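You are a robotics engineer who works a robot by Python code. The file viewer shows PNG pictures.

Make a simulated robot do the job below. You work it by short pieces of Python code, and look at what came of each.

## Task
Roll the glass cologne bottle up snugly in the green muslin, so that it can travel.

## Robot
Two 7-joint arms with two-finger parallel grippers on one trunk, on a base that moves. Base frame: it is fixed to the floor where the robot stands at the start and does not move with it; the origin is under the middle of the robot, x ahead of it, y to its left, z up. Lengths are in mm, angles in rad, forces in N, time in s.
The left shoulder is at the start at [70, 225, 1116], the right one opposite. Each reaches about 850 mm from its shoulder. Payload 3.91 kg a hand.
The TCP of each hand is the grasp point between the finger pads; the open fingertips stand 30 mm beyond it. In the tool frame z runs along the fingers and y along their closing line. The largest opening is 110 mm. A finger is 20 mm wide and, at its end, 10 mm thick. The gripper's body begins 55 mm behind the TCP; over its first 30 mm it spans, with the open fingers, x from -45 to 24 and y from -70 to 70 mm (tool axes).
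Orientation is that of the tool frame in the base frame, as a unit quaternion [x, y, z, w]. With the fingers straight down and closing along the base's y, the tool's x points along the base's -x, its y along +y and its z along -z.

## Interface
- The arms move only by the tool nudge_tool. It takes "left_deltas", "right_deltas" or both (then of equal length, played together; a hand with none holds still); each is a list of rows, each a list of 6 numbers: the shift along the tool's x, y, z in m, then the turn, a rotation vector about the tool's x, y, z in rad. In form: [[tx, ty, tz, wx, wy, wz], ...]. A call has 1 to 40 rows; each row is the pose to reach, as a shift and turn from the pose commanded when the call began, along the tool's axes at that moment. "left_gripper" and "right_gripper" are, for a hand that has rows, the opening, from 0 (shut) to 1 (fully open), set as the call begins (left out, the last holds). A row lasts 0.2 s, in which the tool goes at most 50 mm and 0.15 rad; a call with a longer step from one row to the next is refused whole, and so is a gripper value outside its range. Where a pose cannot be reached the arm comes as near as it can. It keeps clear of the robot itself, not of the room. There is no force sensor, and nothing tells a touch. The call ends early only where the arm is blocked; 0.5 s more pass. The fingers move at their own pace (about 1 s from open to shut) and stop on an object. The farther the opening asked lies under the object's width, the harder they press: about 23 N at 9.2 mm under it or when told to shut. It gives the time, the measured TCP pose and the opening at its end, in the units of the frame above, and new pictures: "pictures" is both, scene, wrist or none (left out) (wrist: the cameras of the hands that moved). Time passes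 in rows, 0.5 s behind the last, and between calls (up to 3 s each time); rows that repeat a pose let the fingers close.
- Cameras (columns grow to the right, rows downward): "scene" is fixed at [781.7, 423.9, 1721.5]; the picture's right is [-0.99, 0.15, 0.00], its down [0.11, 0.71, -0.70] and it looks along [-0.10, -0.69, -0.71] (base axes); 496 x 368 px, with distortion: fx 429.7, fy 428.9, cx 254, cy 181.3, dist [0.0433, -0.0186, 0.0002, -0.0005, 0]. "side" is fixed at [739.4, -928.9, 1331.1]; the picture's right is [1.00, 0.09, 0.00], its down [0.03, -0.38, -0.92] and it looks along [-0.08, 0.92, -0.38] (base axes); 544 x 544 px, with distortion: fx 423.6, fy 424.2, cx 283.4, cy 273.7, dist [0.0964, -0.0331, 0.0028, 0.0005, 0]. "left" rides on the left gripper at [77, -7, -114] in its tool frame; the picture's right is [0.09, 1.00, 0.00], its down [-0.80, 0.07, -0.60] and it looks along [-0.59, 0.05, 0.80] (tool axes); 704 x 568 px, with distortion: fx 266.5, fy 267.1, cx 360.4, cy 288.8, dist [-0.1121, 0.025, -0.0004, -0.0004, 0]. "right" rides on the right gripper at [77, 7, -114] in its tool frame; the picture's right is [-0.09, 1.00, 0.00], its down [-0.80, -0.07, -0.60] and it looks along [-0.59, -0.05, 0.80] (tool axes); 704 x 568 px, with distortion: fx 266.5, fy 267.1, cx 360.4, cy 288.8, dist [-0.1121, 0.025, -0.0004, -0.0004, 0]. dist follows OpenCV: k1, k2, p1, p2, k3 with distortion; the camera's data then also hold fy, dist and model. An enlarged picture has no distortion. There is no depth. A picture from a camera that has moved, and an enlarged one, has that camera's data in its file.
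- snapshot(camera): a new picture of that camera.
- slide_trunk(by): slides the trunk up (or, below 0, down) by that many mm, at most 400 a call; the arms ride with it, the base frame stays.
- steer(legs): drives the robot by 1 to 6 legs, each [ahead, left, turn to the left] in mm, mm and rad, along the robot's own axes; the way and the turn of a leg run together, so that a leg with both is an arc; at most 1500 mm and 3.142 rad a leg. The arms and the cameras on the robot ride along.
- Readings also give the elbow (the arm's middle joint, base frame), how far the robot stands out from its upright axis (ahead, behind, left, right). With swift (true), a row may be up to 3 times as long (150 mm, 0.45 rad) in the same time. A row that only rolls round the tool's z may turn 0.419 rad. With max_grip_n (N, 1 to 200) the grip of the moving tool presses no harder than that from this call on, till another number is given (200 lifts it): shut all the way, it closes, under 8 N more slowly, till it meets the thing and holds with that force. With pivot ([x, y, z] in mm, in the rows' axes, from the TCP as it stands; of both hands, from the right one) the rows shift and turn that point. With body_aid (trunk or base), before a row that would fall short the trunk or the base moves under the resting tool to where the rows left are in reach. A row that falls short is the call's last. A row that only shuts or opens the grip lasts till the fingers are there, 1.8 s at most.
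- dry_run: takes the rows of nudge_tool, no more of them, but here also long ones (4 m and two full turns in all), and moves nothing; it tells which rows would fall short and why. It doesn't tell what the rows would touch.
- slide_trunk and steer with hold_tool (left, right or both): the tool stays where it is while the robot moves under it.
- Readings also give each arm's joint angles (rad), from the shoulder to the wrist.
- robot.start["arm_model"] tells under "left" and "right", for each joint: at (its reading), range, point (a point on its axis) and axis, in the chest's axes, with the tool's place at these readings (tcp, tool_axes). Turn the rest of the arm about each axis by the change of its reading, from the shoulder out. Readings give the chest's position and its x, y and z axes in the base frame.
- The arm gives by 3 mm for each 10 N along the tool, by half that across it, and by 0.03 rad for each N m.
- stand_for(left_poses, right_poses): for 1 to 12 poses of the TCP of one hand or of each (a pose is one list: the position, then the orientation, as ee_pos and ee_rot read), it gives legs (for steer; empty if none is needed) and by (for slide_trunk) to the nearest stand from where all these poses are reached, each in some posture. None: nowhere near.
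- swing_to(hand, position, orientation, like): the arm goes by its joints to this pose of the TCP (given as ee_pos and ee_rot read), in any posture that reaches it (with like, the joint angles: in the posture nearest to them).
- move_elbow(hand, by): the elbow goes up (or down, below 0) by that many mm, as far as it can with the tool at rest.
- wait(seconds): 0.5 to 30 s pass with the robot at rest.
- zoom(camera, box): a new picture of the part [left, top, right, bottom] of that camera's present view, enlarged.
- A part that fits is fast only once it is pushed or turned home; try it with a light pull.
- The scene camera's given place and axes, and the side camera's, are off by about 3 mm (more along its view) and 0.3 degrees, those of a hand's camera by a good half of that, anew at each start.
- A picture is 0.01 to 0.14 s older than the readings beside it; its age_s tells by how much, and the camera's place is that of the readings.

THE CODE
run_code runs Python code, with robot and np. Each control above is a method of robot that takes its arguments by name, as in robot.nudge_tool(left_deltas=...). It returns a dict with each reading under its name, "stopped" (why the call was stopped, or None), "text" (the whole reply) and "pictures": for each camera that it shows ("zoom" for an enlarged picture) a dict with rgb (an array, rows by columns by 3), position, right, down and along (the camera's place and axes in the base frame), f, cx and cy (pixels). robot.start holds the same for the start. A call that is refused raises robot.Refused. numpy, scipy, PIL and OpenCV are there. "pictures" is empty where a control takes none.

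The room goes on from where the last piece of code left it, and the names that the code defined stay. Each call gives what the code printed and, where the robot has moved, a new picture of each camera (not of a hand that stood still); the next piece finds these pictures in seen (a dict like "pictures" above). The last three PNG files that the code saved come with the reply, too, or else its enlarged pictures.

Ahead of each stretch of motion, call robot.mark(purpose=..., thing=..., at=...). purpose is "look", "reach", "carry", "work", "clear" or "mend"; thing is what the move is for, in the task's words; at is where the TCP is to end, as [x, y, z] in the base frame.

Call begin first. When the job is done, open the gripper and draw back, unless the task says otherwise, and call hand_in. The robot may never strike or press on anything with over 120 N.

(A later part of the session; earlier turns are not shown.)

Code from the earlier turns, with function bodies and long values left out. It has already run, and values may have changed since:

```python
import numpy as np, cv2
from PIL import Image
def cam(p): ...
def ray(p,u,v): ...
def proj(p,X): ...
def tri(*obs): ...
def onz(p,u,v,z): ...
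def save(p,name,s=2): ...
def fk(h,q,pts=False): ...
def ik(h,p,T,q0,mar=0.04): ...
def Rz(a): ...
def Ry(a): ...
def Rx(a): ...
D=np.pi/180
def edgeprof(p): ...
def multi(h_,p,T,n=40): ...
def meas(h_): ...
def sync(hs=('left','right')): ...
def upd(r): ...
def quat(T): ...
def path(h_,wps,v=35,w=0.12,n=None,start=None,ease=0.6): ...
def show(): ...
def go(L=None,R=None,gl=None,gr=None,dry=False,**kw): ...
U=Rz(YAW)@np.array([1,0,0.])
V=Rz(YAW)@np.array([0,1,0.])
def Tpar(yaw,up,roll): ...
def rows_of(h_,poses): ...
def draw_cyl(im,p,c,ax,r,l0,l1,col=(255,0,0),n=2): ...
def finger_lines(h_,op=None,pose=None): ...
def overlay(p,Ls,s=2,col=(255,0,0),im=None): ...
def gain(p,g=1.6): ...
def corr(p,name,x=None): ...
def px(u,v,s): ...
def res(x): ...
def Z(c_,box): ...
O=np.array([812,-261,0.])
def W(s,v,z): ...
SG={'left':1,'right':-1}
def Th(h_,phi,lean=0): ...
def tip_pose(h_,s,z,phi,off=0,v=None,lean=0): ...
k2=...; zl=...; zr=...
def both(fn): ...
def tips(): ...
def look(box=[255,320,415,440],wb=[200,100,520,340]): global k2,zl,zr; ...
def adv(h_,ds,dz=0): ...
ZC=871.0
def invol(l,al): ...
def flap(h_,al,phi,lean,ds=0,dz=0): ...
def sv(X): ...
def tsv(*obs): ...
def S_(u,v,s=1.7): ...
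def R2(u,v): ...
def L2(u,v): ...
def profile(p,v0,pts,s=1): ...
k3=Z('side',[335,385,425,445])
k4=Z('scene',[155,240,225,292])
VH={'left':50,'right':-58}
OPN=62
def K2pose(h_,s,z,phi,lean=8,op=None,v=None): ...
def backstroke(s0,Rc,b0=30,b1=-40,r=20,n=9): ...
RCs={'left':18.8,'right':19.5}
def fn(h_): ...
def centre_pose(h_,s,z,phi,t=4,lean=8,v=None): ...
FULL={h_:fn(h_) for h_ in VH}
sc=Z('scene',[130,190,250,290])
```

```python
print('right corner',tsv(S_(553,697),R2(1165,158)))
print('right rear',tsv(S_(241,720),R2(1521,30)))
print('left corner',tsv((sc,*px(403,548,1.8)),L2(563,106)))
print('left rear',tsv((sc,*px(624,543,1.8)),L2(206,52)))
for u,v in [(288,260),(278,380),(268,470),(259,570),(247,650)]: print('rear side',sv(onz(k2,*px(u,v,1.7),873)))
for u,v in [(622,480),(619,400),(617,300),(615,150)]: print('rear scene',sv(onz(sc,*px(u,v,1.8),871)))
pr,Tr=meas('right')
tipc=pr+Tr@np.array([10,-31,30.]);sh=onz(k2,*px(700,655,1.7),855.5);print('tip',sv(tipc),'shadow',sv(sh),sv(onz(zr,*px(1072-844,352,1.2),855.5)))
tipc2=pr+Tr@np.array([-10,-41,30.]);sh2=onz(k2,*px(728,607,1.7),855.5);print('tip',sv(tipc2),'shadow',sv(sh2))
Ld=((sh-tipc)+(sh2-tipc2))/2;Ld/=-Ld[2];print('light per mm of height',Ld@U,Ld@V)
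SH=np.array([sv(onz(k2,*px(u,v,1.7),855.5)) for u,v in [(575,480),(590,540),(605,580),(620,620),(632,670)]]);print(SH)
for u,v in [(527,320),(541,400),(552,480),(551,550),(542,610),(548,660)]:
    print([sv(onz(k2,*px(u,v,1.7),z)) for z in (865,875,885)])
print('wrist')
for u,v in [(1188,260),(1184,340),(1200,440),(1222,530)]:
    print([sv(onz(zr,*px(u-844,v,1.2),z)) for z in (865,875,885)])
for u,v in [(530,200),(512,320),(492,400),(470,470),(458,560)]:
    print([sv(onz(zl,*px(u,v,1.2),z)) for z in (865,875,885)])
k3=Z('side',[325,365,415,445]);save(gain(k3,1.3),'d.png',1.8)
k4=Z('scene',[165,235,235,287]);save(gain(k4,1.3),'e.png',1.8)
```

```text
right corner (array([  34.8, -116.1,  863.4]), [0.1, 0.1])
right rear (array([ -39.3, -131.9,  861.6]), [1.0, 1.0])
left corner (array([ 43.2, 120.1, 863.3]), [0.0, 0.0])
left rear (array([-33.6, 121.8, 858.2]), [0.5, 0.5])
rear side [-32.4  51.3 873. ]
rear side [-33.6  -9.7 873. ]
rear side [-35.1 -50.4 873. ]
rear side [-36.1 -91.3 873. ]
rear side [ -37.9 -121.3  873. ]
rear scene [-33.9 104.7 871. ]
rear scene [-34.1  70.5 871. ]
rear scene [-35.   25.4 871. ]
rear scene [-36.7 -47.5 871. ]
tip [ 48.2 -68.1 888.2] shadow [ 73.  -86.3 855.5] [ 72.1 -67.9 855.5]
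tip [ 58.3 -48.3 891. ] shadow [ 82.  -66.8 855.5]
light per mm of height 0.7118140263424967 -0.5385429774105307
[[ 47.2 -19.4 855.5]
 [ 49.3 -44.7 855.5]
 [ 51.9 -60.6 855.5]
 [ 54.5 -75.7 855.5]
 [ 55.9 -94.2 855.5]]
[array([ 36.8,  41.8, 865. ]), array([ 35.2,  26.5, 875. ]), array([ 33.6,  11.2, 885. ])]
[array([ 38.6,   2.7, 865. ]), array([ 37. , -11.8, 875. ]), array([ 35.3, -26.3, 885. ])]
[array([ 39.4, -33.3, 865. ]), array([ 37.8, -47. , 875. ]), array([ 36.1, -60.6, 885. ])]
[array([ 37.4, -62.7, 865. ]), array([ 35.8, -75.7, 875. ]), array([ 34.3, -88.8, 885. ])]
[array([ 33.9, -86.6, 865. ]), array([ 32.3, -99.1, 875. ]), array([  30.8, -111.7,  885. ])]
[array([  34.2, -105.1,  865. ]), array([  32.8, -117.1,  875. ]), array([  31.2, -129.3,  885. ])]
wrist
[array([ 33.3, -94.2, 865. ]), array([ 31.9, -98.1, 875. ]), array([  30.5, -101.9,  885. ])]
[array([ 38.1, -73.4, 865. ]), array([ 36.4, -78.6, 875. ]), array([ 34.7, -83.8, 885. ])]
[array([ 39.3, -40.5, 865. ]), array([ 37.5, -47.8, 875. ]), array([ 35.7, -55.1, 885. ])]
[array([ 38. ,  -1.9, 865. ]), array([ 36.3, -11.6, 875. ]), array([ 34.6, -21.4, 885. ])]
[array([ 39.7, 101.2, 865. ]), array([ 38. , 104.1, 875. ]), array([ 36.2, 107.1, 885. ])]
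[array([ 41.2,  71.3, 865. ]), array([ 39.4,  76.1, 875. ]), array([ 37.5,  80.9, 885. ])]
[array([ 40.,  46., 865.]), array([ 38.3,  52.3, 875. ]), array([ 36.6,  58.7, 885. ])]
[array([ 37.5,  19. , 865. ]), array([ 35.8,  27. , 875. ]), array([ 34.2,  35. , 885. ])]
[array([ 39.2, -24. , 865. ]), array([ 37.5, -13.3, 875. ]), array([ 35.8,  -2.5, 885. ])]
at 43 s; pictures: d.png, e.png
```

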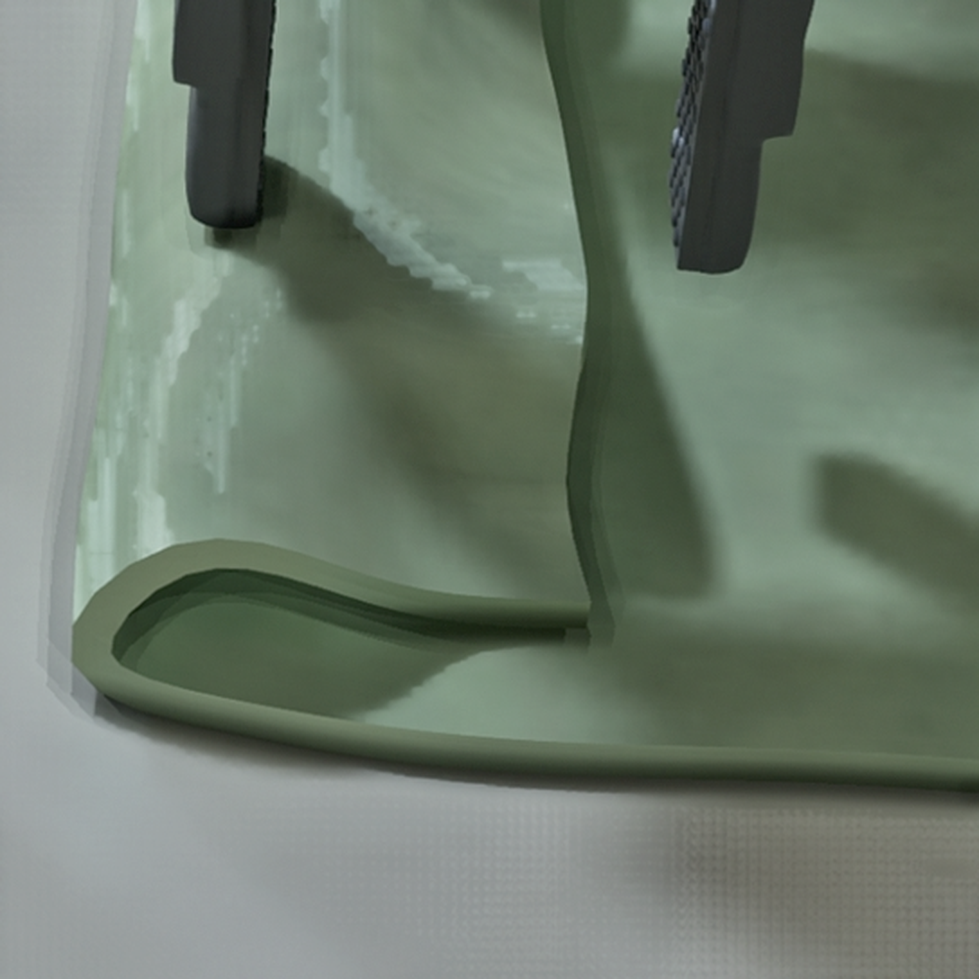

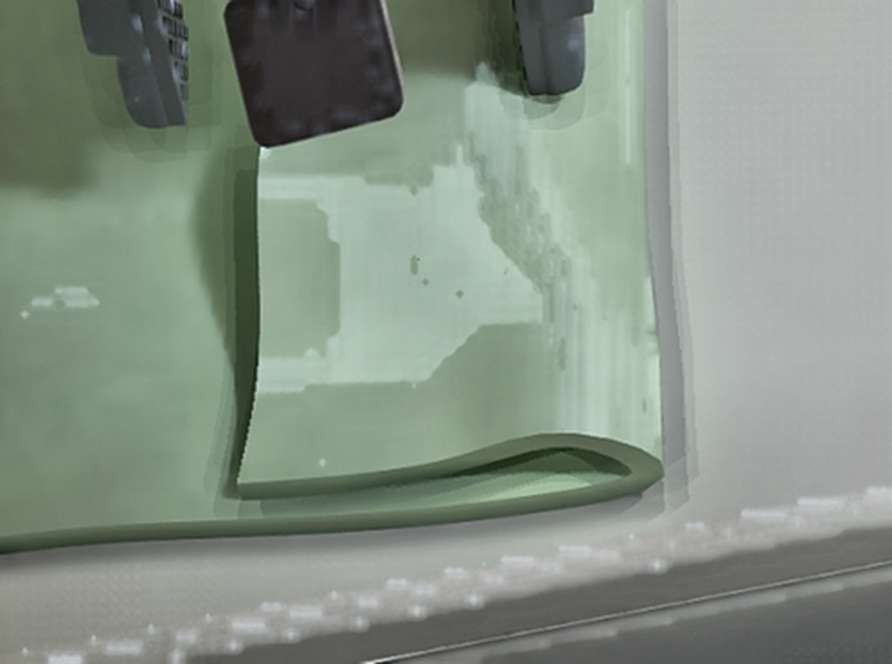

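```python
def enh(p,lo=2,hi=98):
    g_=cv2.GaussianBlur(p['rgb'].astype(np.float32).mean(2),(0,0),1.0)
    im=p['rgb'].astype(int);m=((im[...,1]-im[...,0])>8)&((im[...,1]-im[...,2])>8)
    a_,b_=np.percentile(g_[m],[lo,hi]);o=np.clip((g_-a_)/(b_-a_),0,1)*255
    q=dict(p);q['rgb']=np.dstack([o]*3).astype(np.uint8);return q
def gridl(z,ss=range(-40,61,20),v0=-130,v1=130): return [(W(s_,v_,z),W(s_,v_+10,z)) for s_ in ss for v_ in range(v0,v1,20)]
zr2=Z('right',[290,80,470,325]);zl2=Z('left',[260,90,440,325])
Image.fromarray(np.hstack([overlay(enh(zl2),gridl(885),1.3),overlay(enh(zr2),gridl(885),1.3)])).save('d.png')
Image.fromarray(overlay(enh(k3),gridl(885),1.8)).save('e.png')
```

```text
at 43 s; pictures: d.png, e.png
```

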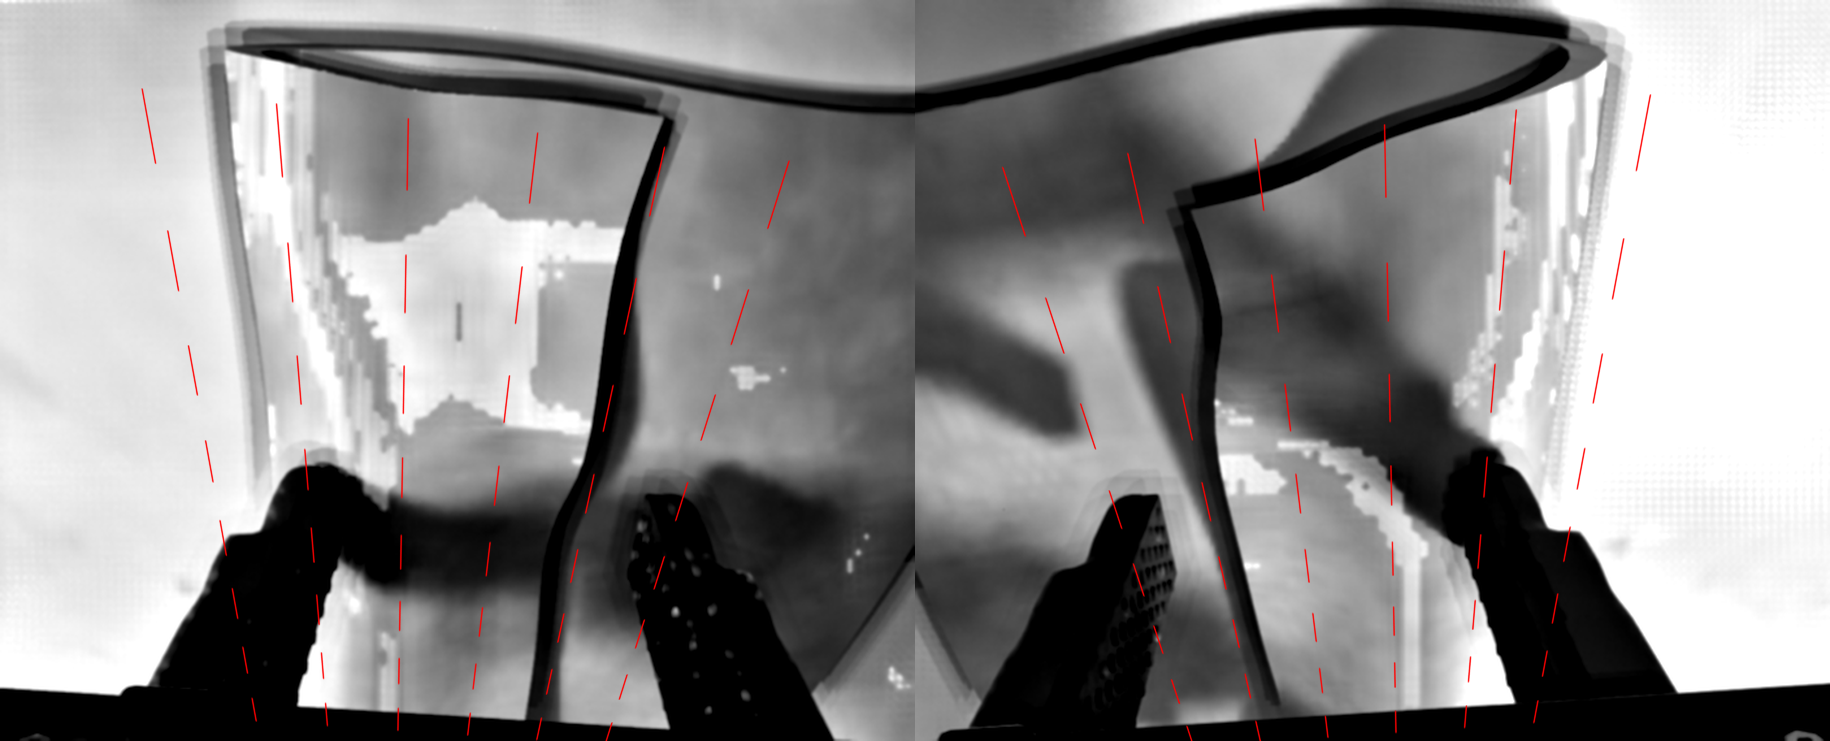

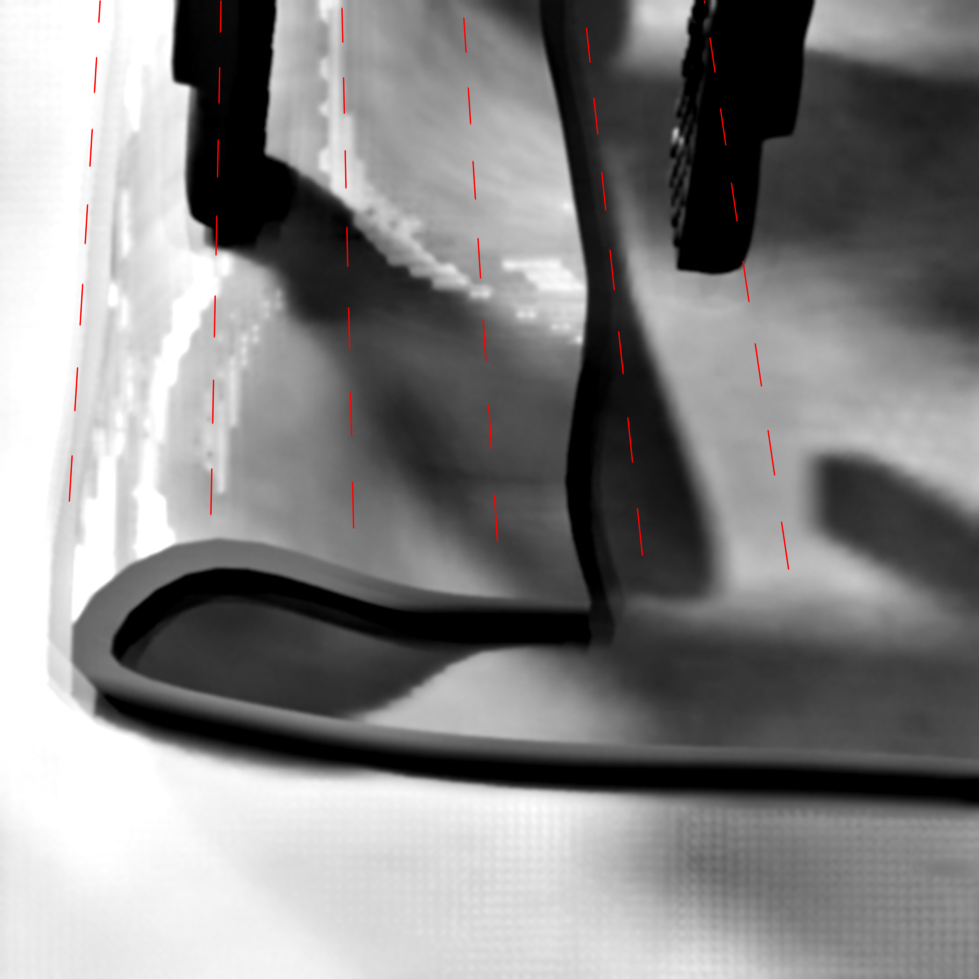

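```python
r=go(**both(lambda h_:[(p-[0,0,0.7],T) for p,T in FULL[h_][10:]]))
tips();look([285,320,425,440]);sc=Z('scene',[140,190,260,290]);save(sc,'f.png',1.8)
```

```text
left [ 810.5 -208.4  913.2] err [-0.8 -1.7 -1.2] [0.004 0.002 0.005] open 62.0 q [ 2.08  0.34 -2.05  1.66 -1.08  0.48  1.3 ] elb [642.9, 61.9, 1247.1]
right [ 803.8 -323.8  913.9] err [-1.  -0.9 -1. ] [ 0.002  0.004 -0.004] open 62.2 q [ 2.14  0.43 -2.13  1.76 -1.03  0.48  1.39] elb [623.4, -582.5, 1259.2]
t 44.5 chest [317.9, -247.8, 1116.5] stopped None
left rear pad tip s,v,z [-35.3  48.2 883.6] front [ 26.7  48.6 883.4]
right rear pad tip s,v,z [-36.1 -58.8 884.3] front [ 26.1 -59.  884.1]
at 45 s; pictures: scene, right, left, side, d.png, e.png, f.png
```

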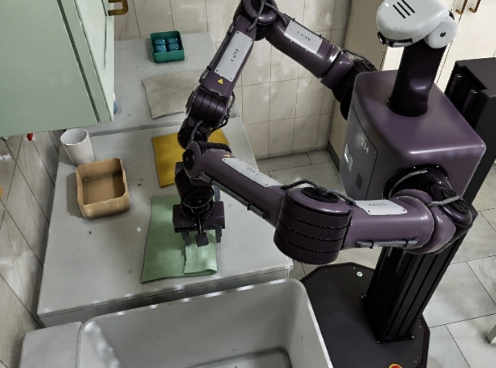

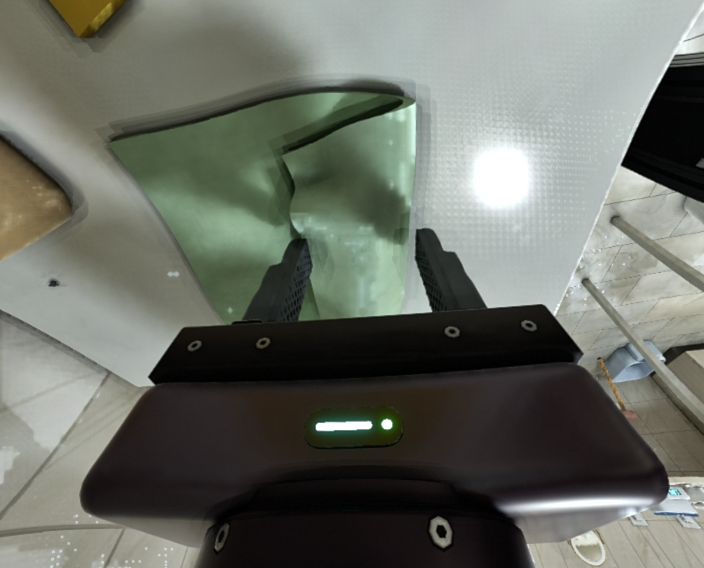

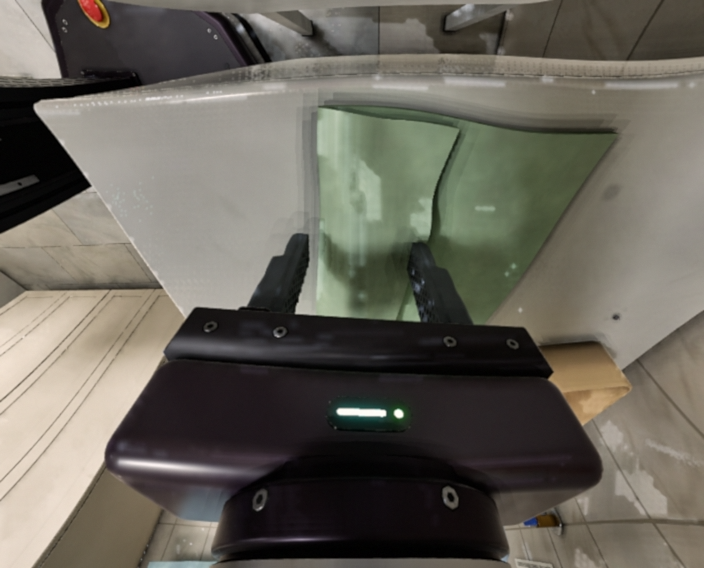

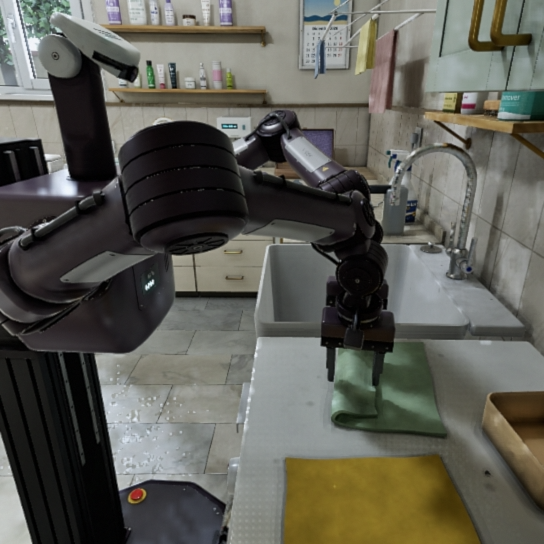

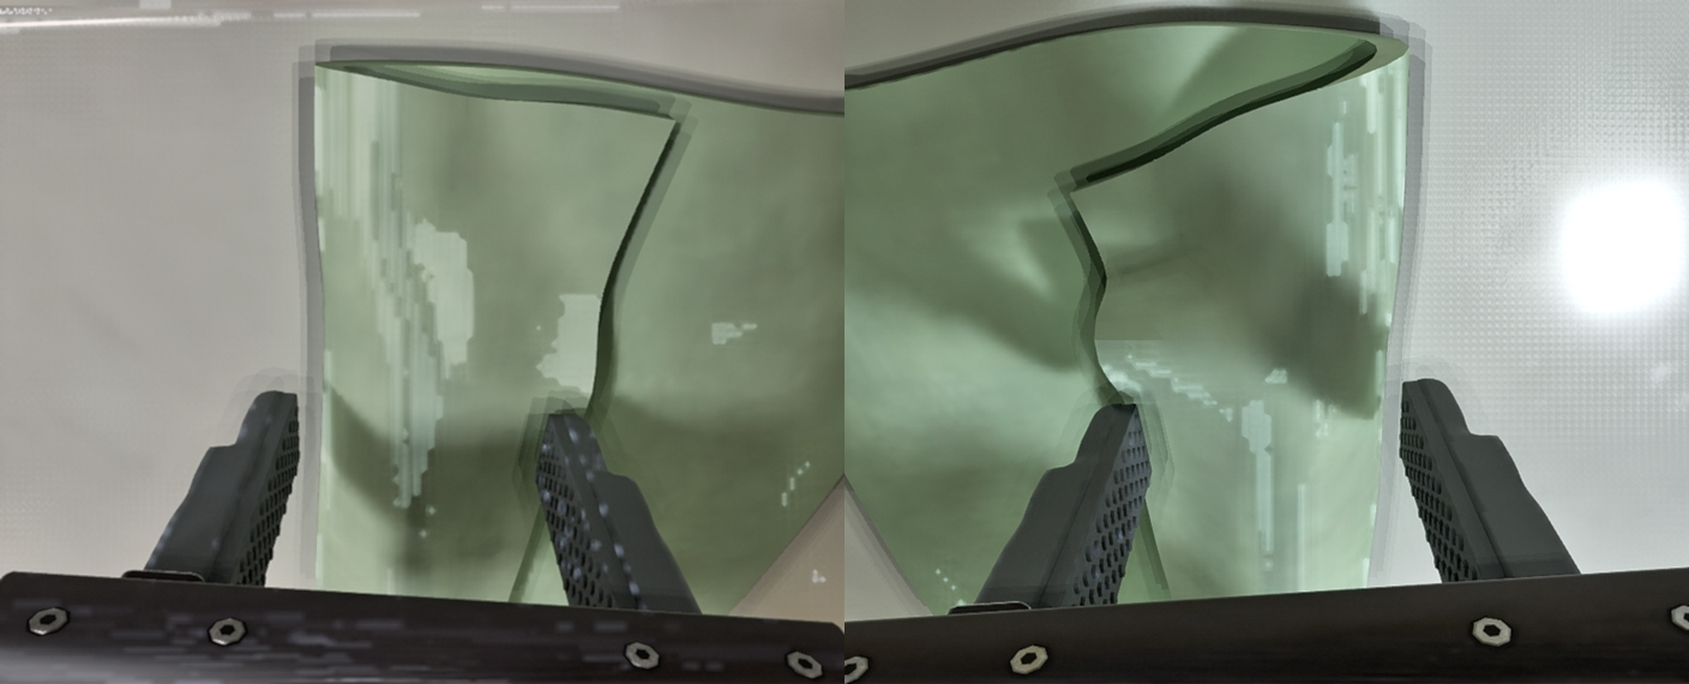

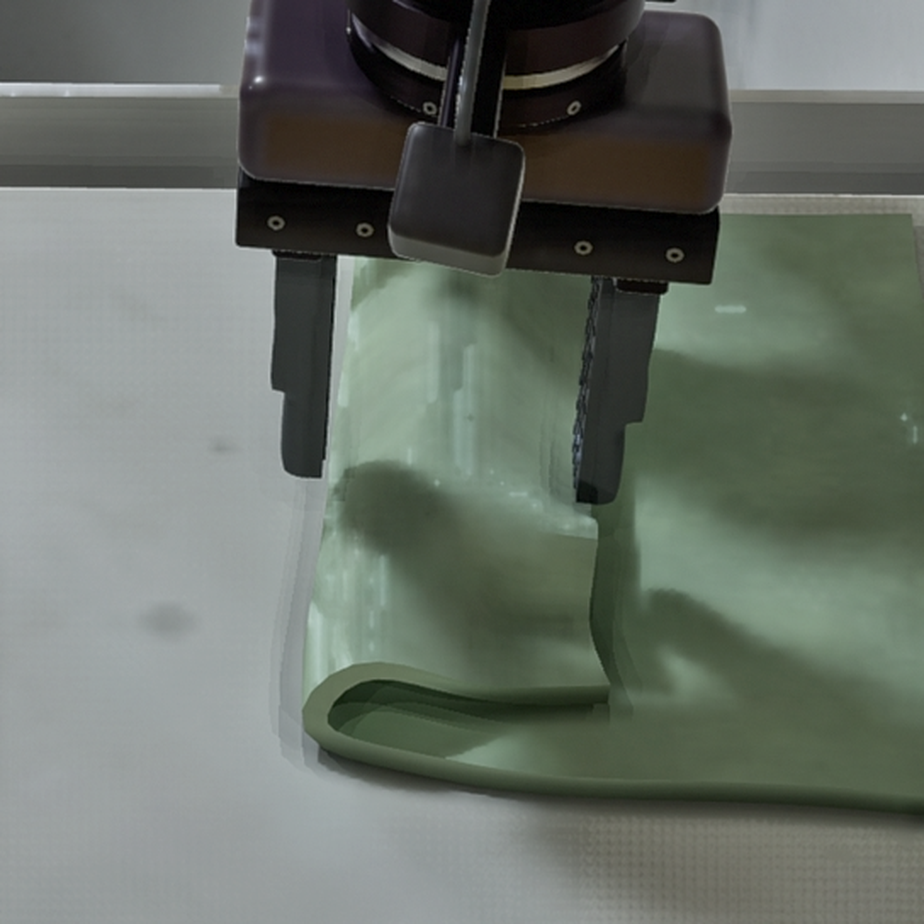

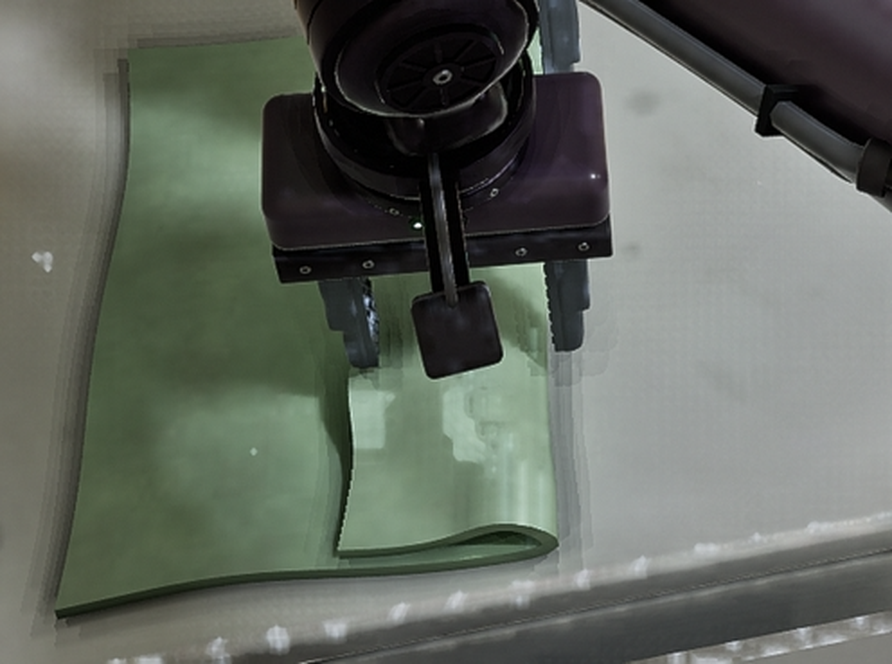

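```python
shl=onz(zl2,*px(708,467,1.3),855.5);print('left tip shadow',sv(shl))
def closest(p1,d1,p2,d2):
    A=np.array([d1,-d2]).T;t=np.linalg.lstsq(A,p2-p1,rcond=None)[0];return p1+t[0]*d1,p2+t[1]*d2
tl=W(50.4,59.7,888.6)
print([sv(x) for x in closest(shl,tl-shl,sh,tipc-sh)])
zr3=Z('right',[270,130,470,325]);zl3=Z('left',[270,130,470,325])
Image.fromarray(np.hstack([overlay(enh(zl3),gridl(885),1.3),overlay(enh(zr3),gridl(885),1.3)])).save('d.png')
k3=Z('side',[320,350,410,440])
Image.fromarray(overlay(enh(k3),gridl(885),1.8)).save('e.png')
```

```text
left tip shadow [ 74.1  46.2 855.5]
[array([-564.1,  408.9, 1747.5]), array([-590.9,  401.4, 1731.4])]
at 45 s; pictures: d.png, e.png
```

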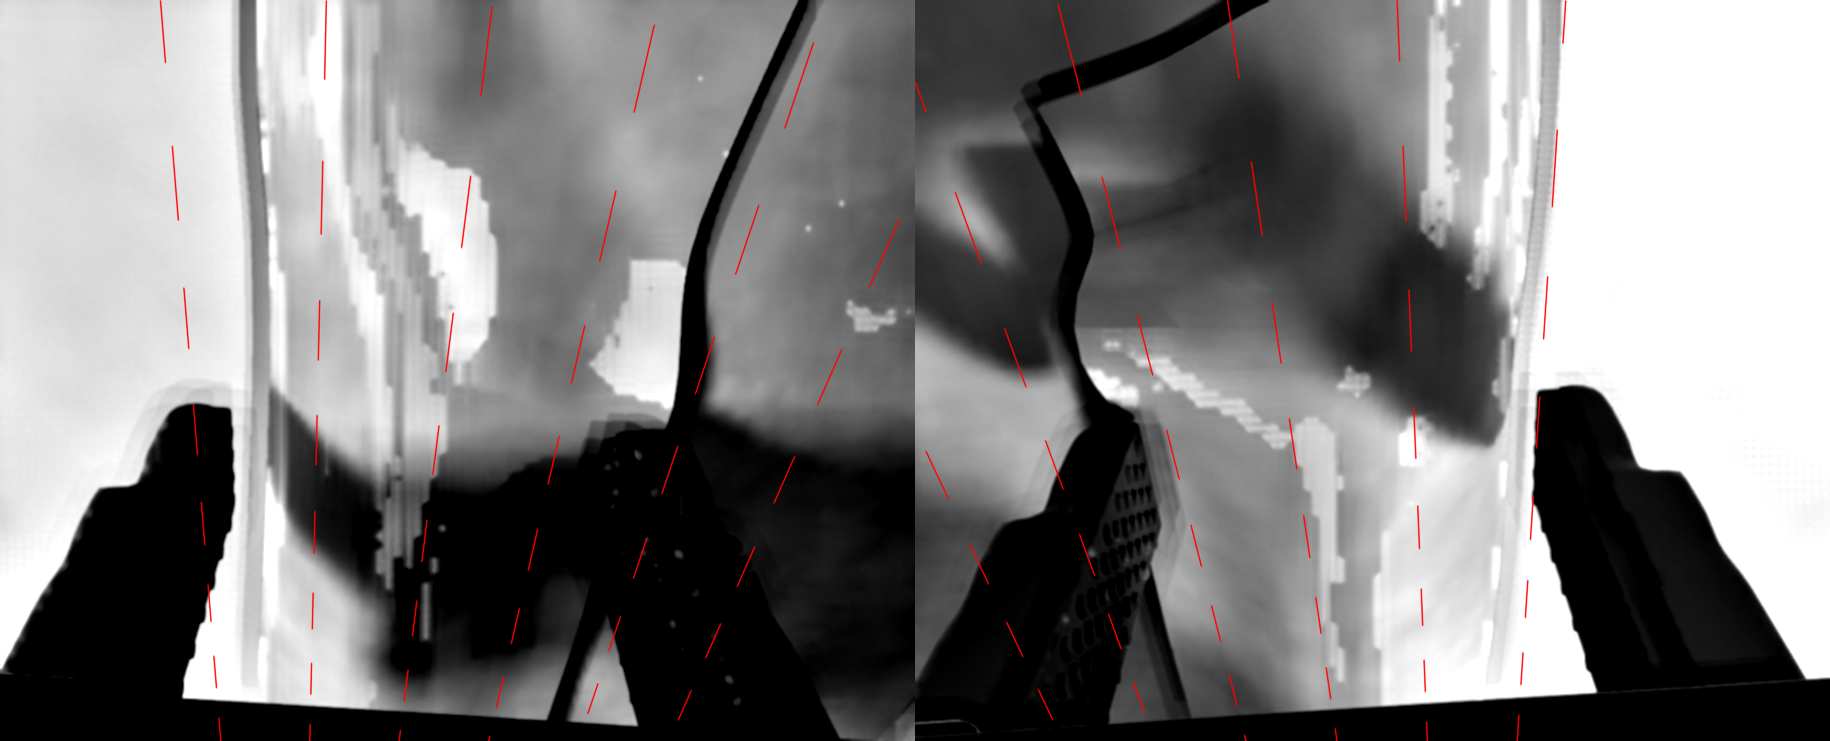

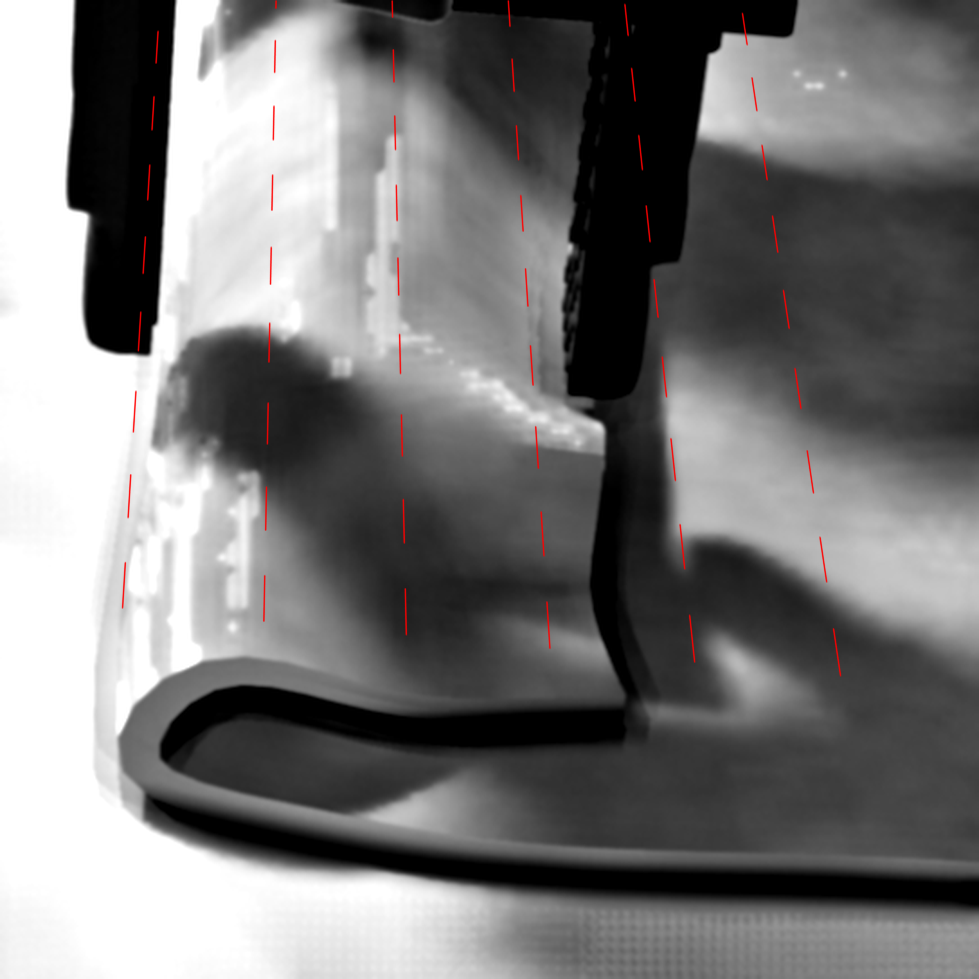

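```python
LIGHT=W(-577,405,1740)
def shadow_prof(p,A,B,pts,s,du=0):
    n=np.cross(B-A,LIGHT-A);out=[]
    for u,v in pts:
        o,d_=ray(p,*px(u-du,v,s));out.append(sv(o+d_*((A-o)@n)/(d_@n)))
    return np.array(out)
pl,Tl=meas('left');pr,Tr=meas('right')
print('left, outer boundary');print(shadow_prof(zl3,pl+Tl@[10,-31,30.],pl+Tl@[10,-31,-30.],[(272,387),(300,413),(330,447),(365,477),(440,485),(480,480),(520,462),(570,445)],1.3))
print('left, inner boundary');print(shadow_prof(zl3,pl+Tl@[-10,-41,30.],pl+Tl@[-10,-41,-30.],[(275,485),(290,530),(330,570),(365,600)],1.3))
print('right, inner boundary wrist');print(shadow_prof(zr3,pr+Tr@[-10,31,30.],pr+Tr@[-10,31,-30.],[(1492,445),(1450,432),(1410,414),(1370,395),(1320,365),(1280,340)],1.3,915))
print('right, inner boundary side');print(shadow_prof(k3,pr+Tr@[-10,31,30.],pr+Tr@[-10,31,-30.],[(180,348),(215,332),(260,330),(310,348),(360,380),(420,400)],1.8))
print('t42.8 left');print(shadow_prof(zl2,W(-11.6,59.4,888.6),W(-11.6,67.8,948),[(345,475),(390,500),(430,510),(470,508),(510,498),(550,482),(575,470)],1.3))
```

```text
left, outer boundary
[[-29.4  53.6 867.7]
 [-23.9  52.  872.7]
 [-17.9  50.5 880.2]
 [-11.5  48.4 885.2]
 [  2.3  41.4 876.3]
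 [ 10.7  36.6 867.2]
 [ 20.7  30.1 850.8]
 [ 35.6  20.8 828.9]]
left, inner boundary
[[-29.7  28.  862.9]
 [-25.3  27.7 876.3]
 [-16.9  24.8 883.6]
 [ -9.9  22.2 888.3]]
right, inner boundary wrist
[[-36.  -45.7 863.2]
 [-26.9 -56.8 873.6]
 [-19.7 -65.3 879.7]
 [-13.3 -72.8 884.7]
 [ -6.1 -80.8 888. ]
 [ -0.9 -86.6 890. ]]
right, inner boundary side
[[-33.4 -49.5 870.9]
 [-28.2 -56.2 879.5]
 [-21.4 -64.4 886.6]
 [-13.9 -72.8 890.3]
 [ -6.5 -80.8 891.1]
 [  2.  -90.4 895.6]]
t42.8 left
[[-10.6  59.6 892.6]
 [ -1.4  56.3 895.2]
 [  6.5  52.7 892.5]
 [ 14.9  48.2 884.3]
 [ 24.4  42.5 870.8]
 [ 35.9  35.2 851.3]
 [ 44.6  29.5 835.3]]
at 45 s; pictures: none, as the robot has not moved
```

```python
def K3pose(h_,s,z,phi,lean=8,op=None,v=None): return tip_pose(h_,s,z,phi,off=(op or OPN)/2,lean=lean,v=v)
fn=lambda h_:[K3pose(h_,s_,z_,0) for s_,z_ in [(27,881),(27.5,876),(27,871),(25.5,868)]]
robot.mark(purpose='work',thing='green muslin',at=fn('left')[-1][0].tolist())
r=go(**both(fn))
tips();look([285,320,425,440]);sc=Z('scene',[140,190,260,290]);save(sc,'f.png',1.8)
```

```text
left [ 808.8 -208.   898.3] err [-0.5 -1.4  0.6] [0.004 0.002 0.005] open 62.1 q [ 2.05  0.34 -2.06  1.67 -1.07  0.45  1.31] elb [644.8, 63.5, 1237.1]
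right [ 801.3 -322.8  896. ] err [-2.   0.  -1.7] [ 0.002  0.004 -0.004] open 62.3 q [ 2.11  0.43 -2.14  1.76 -1.01  0.44  1.4 ] elb [628.2, -579.5, 1251.2]
t 45.8 chest [317.9, -247.9, 1116.5] stopped None
left rear pad tip s,v,z [-37.1  48.5 868.7] front [ 25.   48.9 868.5]
right rear pad tip s,v,z [-38.7 -57.9 866.4] front [ 23.6 -58.2 866.2]
at 46 s; pictures: scene, right, left, side, d.png, e.png, f.png
```

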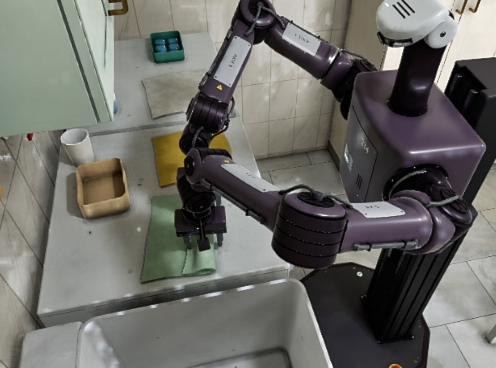

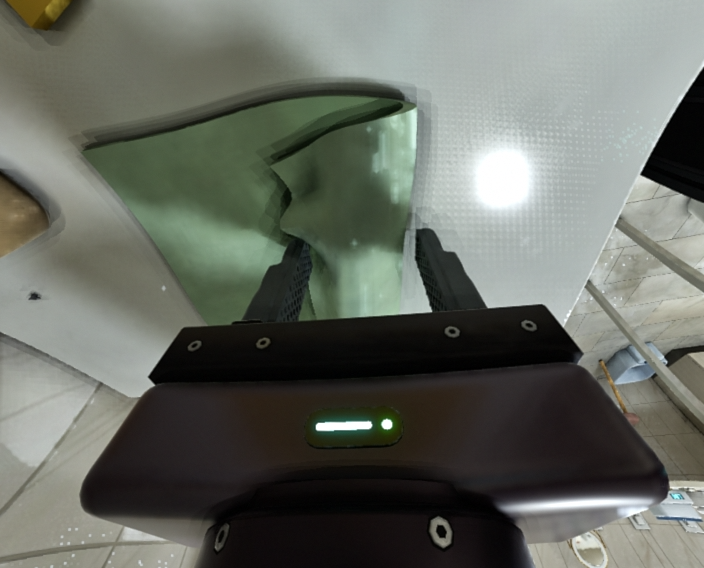

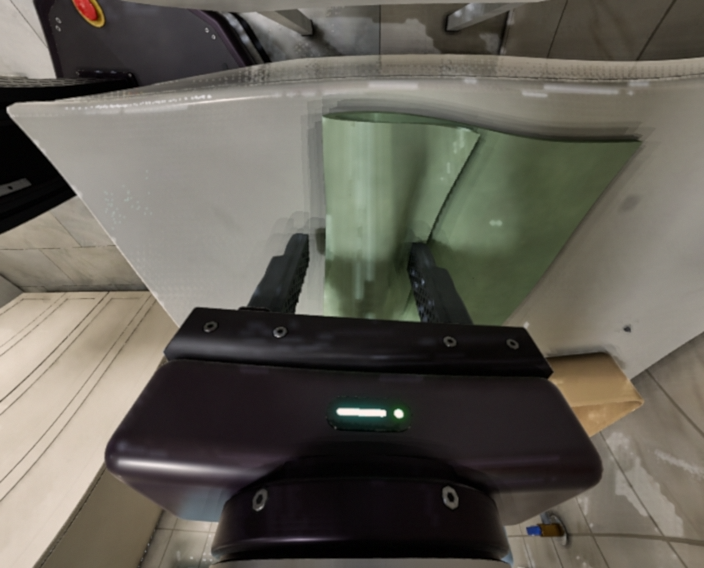

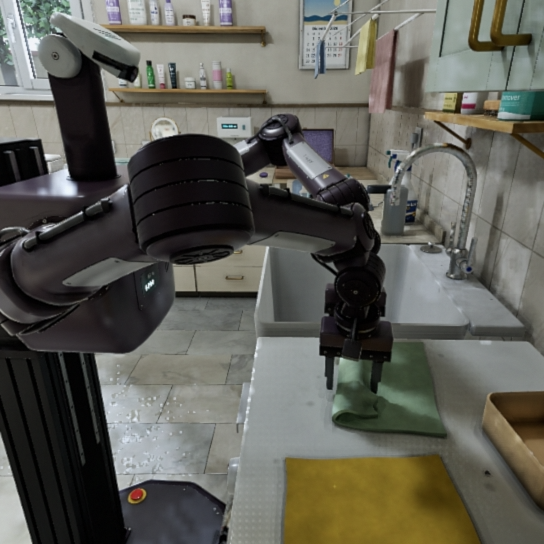

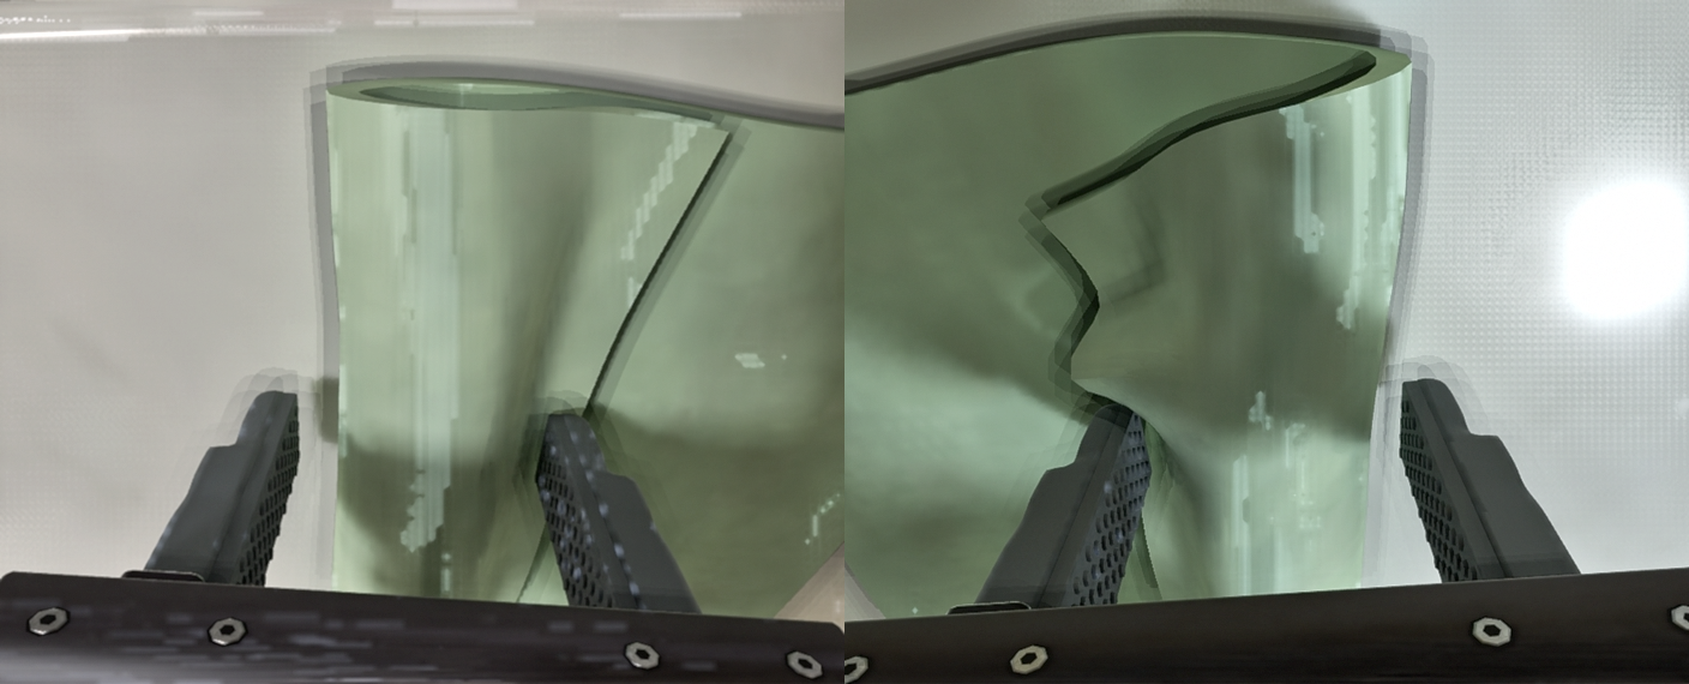

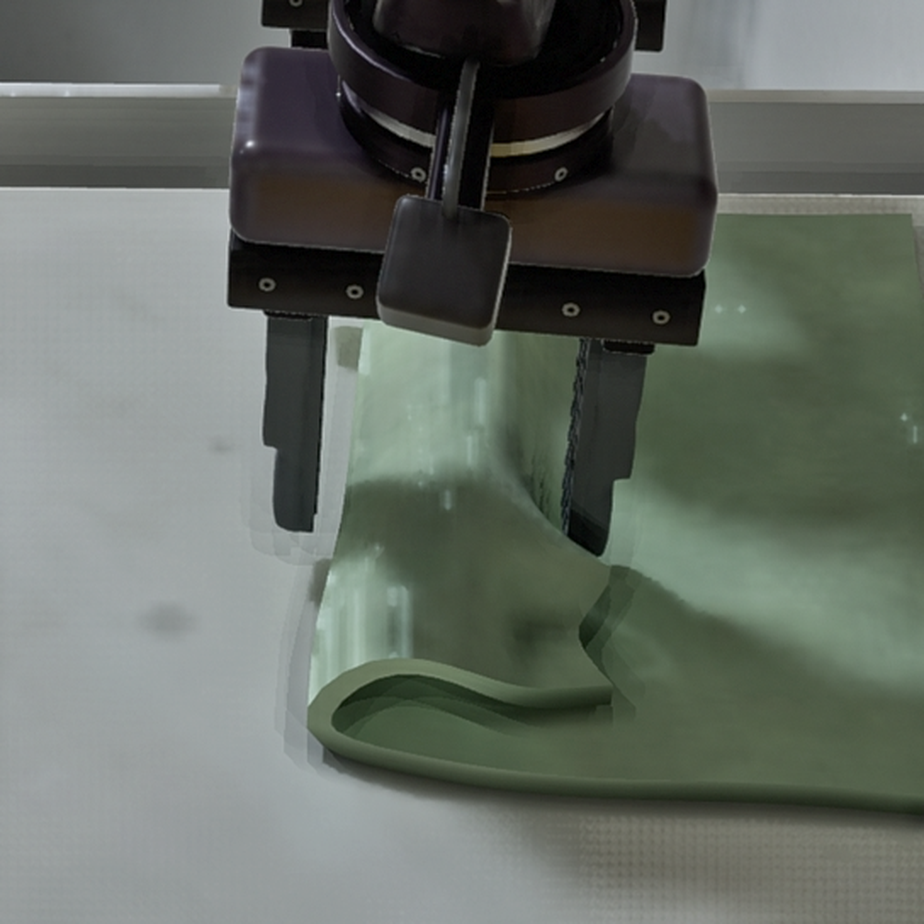

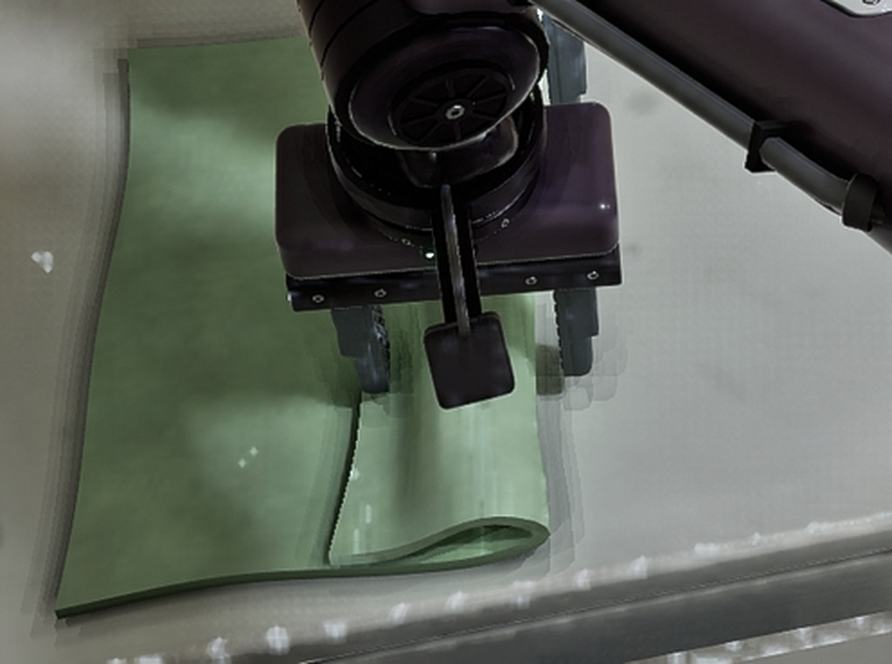

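```python
for u,v in [(362,340),(352,430),(340,530),(320,620),(308,715)]: print('rear side',sv(onz(k2,*px(u,v,1.7),868)))
for u,v in [(547,520),(540,460),(537,380),(533,300)]: print('rear scene',sv(onz(sc,*px(u,v,1.8),868)))
for u,v in [(335,300),(340,380),(338,480),(335,580)]: print('rear left',sv(onz(zl,*px(u,v,1.2),868)))
for u,v in [(690,200),(630,320),(590,410),(545,540),(523,595)]: print('edge left',sv(onz(zl,*px(u,v,1.2),860)))
for u,v in [(1040,213),(1098,300),(1070,370),(1143,530),(1155,585)]: print('edge right',sv(onz(zr,*px(u-844,v,1.2),862)))
zr3=Z('right',[250,130,420,325]);zl3=Z('left',[315,130,485,325])
save(np.hstack([gain(zl3,1.4)['rgb'],gain(zr3,1.4)['rgb']]),'d.png',1.3)
k3=Z('side',[325,355,405,435]);save(gain(k3,1.4),'e.png',1.8)
```

```text
rear side [-29.1  17.7 868. ]
rear side [-30.8 -25.4 868. ]
rear side [-32.7 -68.7 868. ]
rear side [ -36.6 -104.4  868. ]
rear side [ -38.1 -138.4  868. ]
rear scene [-30.1 118.9 868. ]
rear scene [-28.4  93.6 868. ]
rear scene [-28.5  58.9 868. ]
rear scene [-28.1  22.5 868. ]
rear left [-27.8  82.6 868. ]
rear left [-26.6  62.4 868. ]
rear left [-27.1  30.6 868. ]
rear left [-28.  -11.7 868. ]
edge left [ 45.2 107.8 860. ]
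edge left [ 41.1  80.7 860. ]
edge left [ 38.7  55.  860. ]
edge left [ 37.9   5.5 860. ]
edge left [ 36.4 -22.  860. ]
edge right [  32.9 -113.7  862. ]
edge right [ 26.3 -94.7 862. ]
edge right [ 37.8 -78.2 862. ]
edge right [ 32.6 -23.  862. ]
edge right [ 34.5   2.4 862. ]
at 46 s; pictures: d.png, e.png
```

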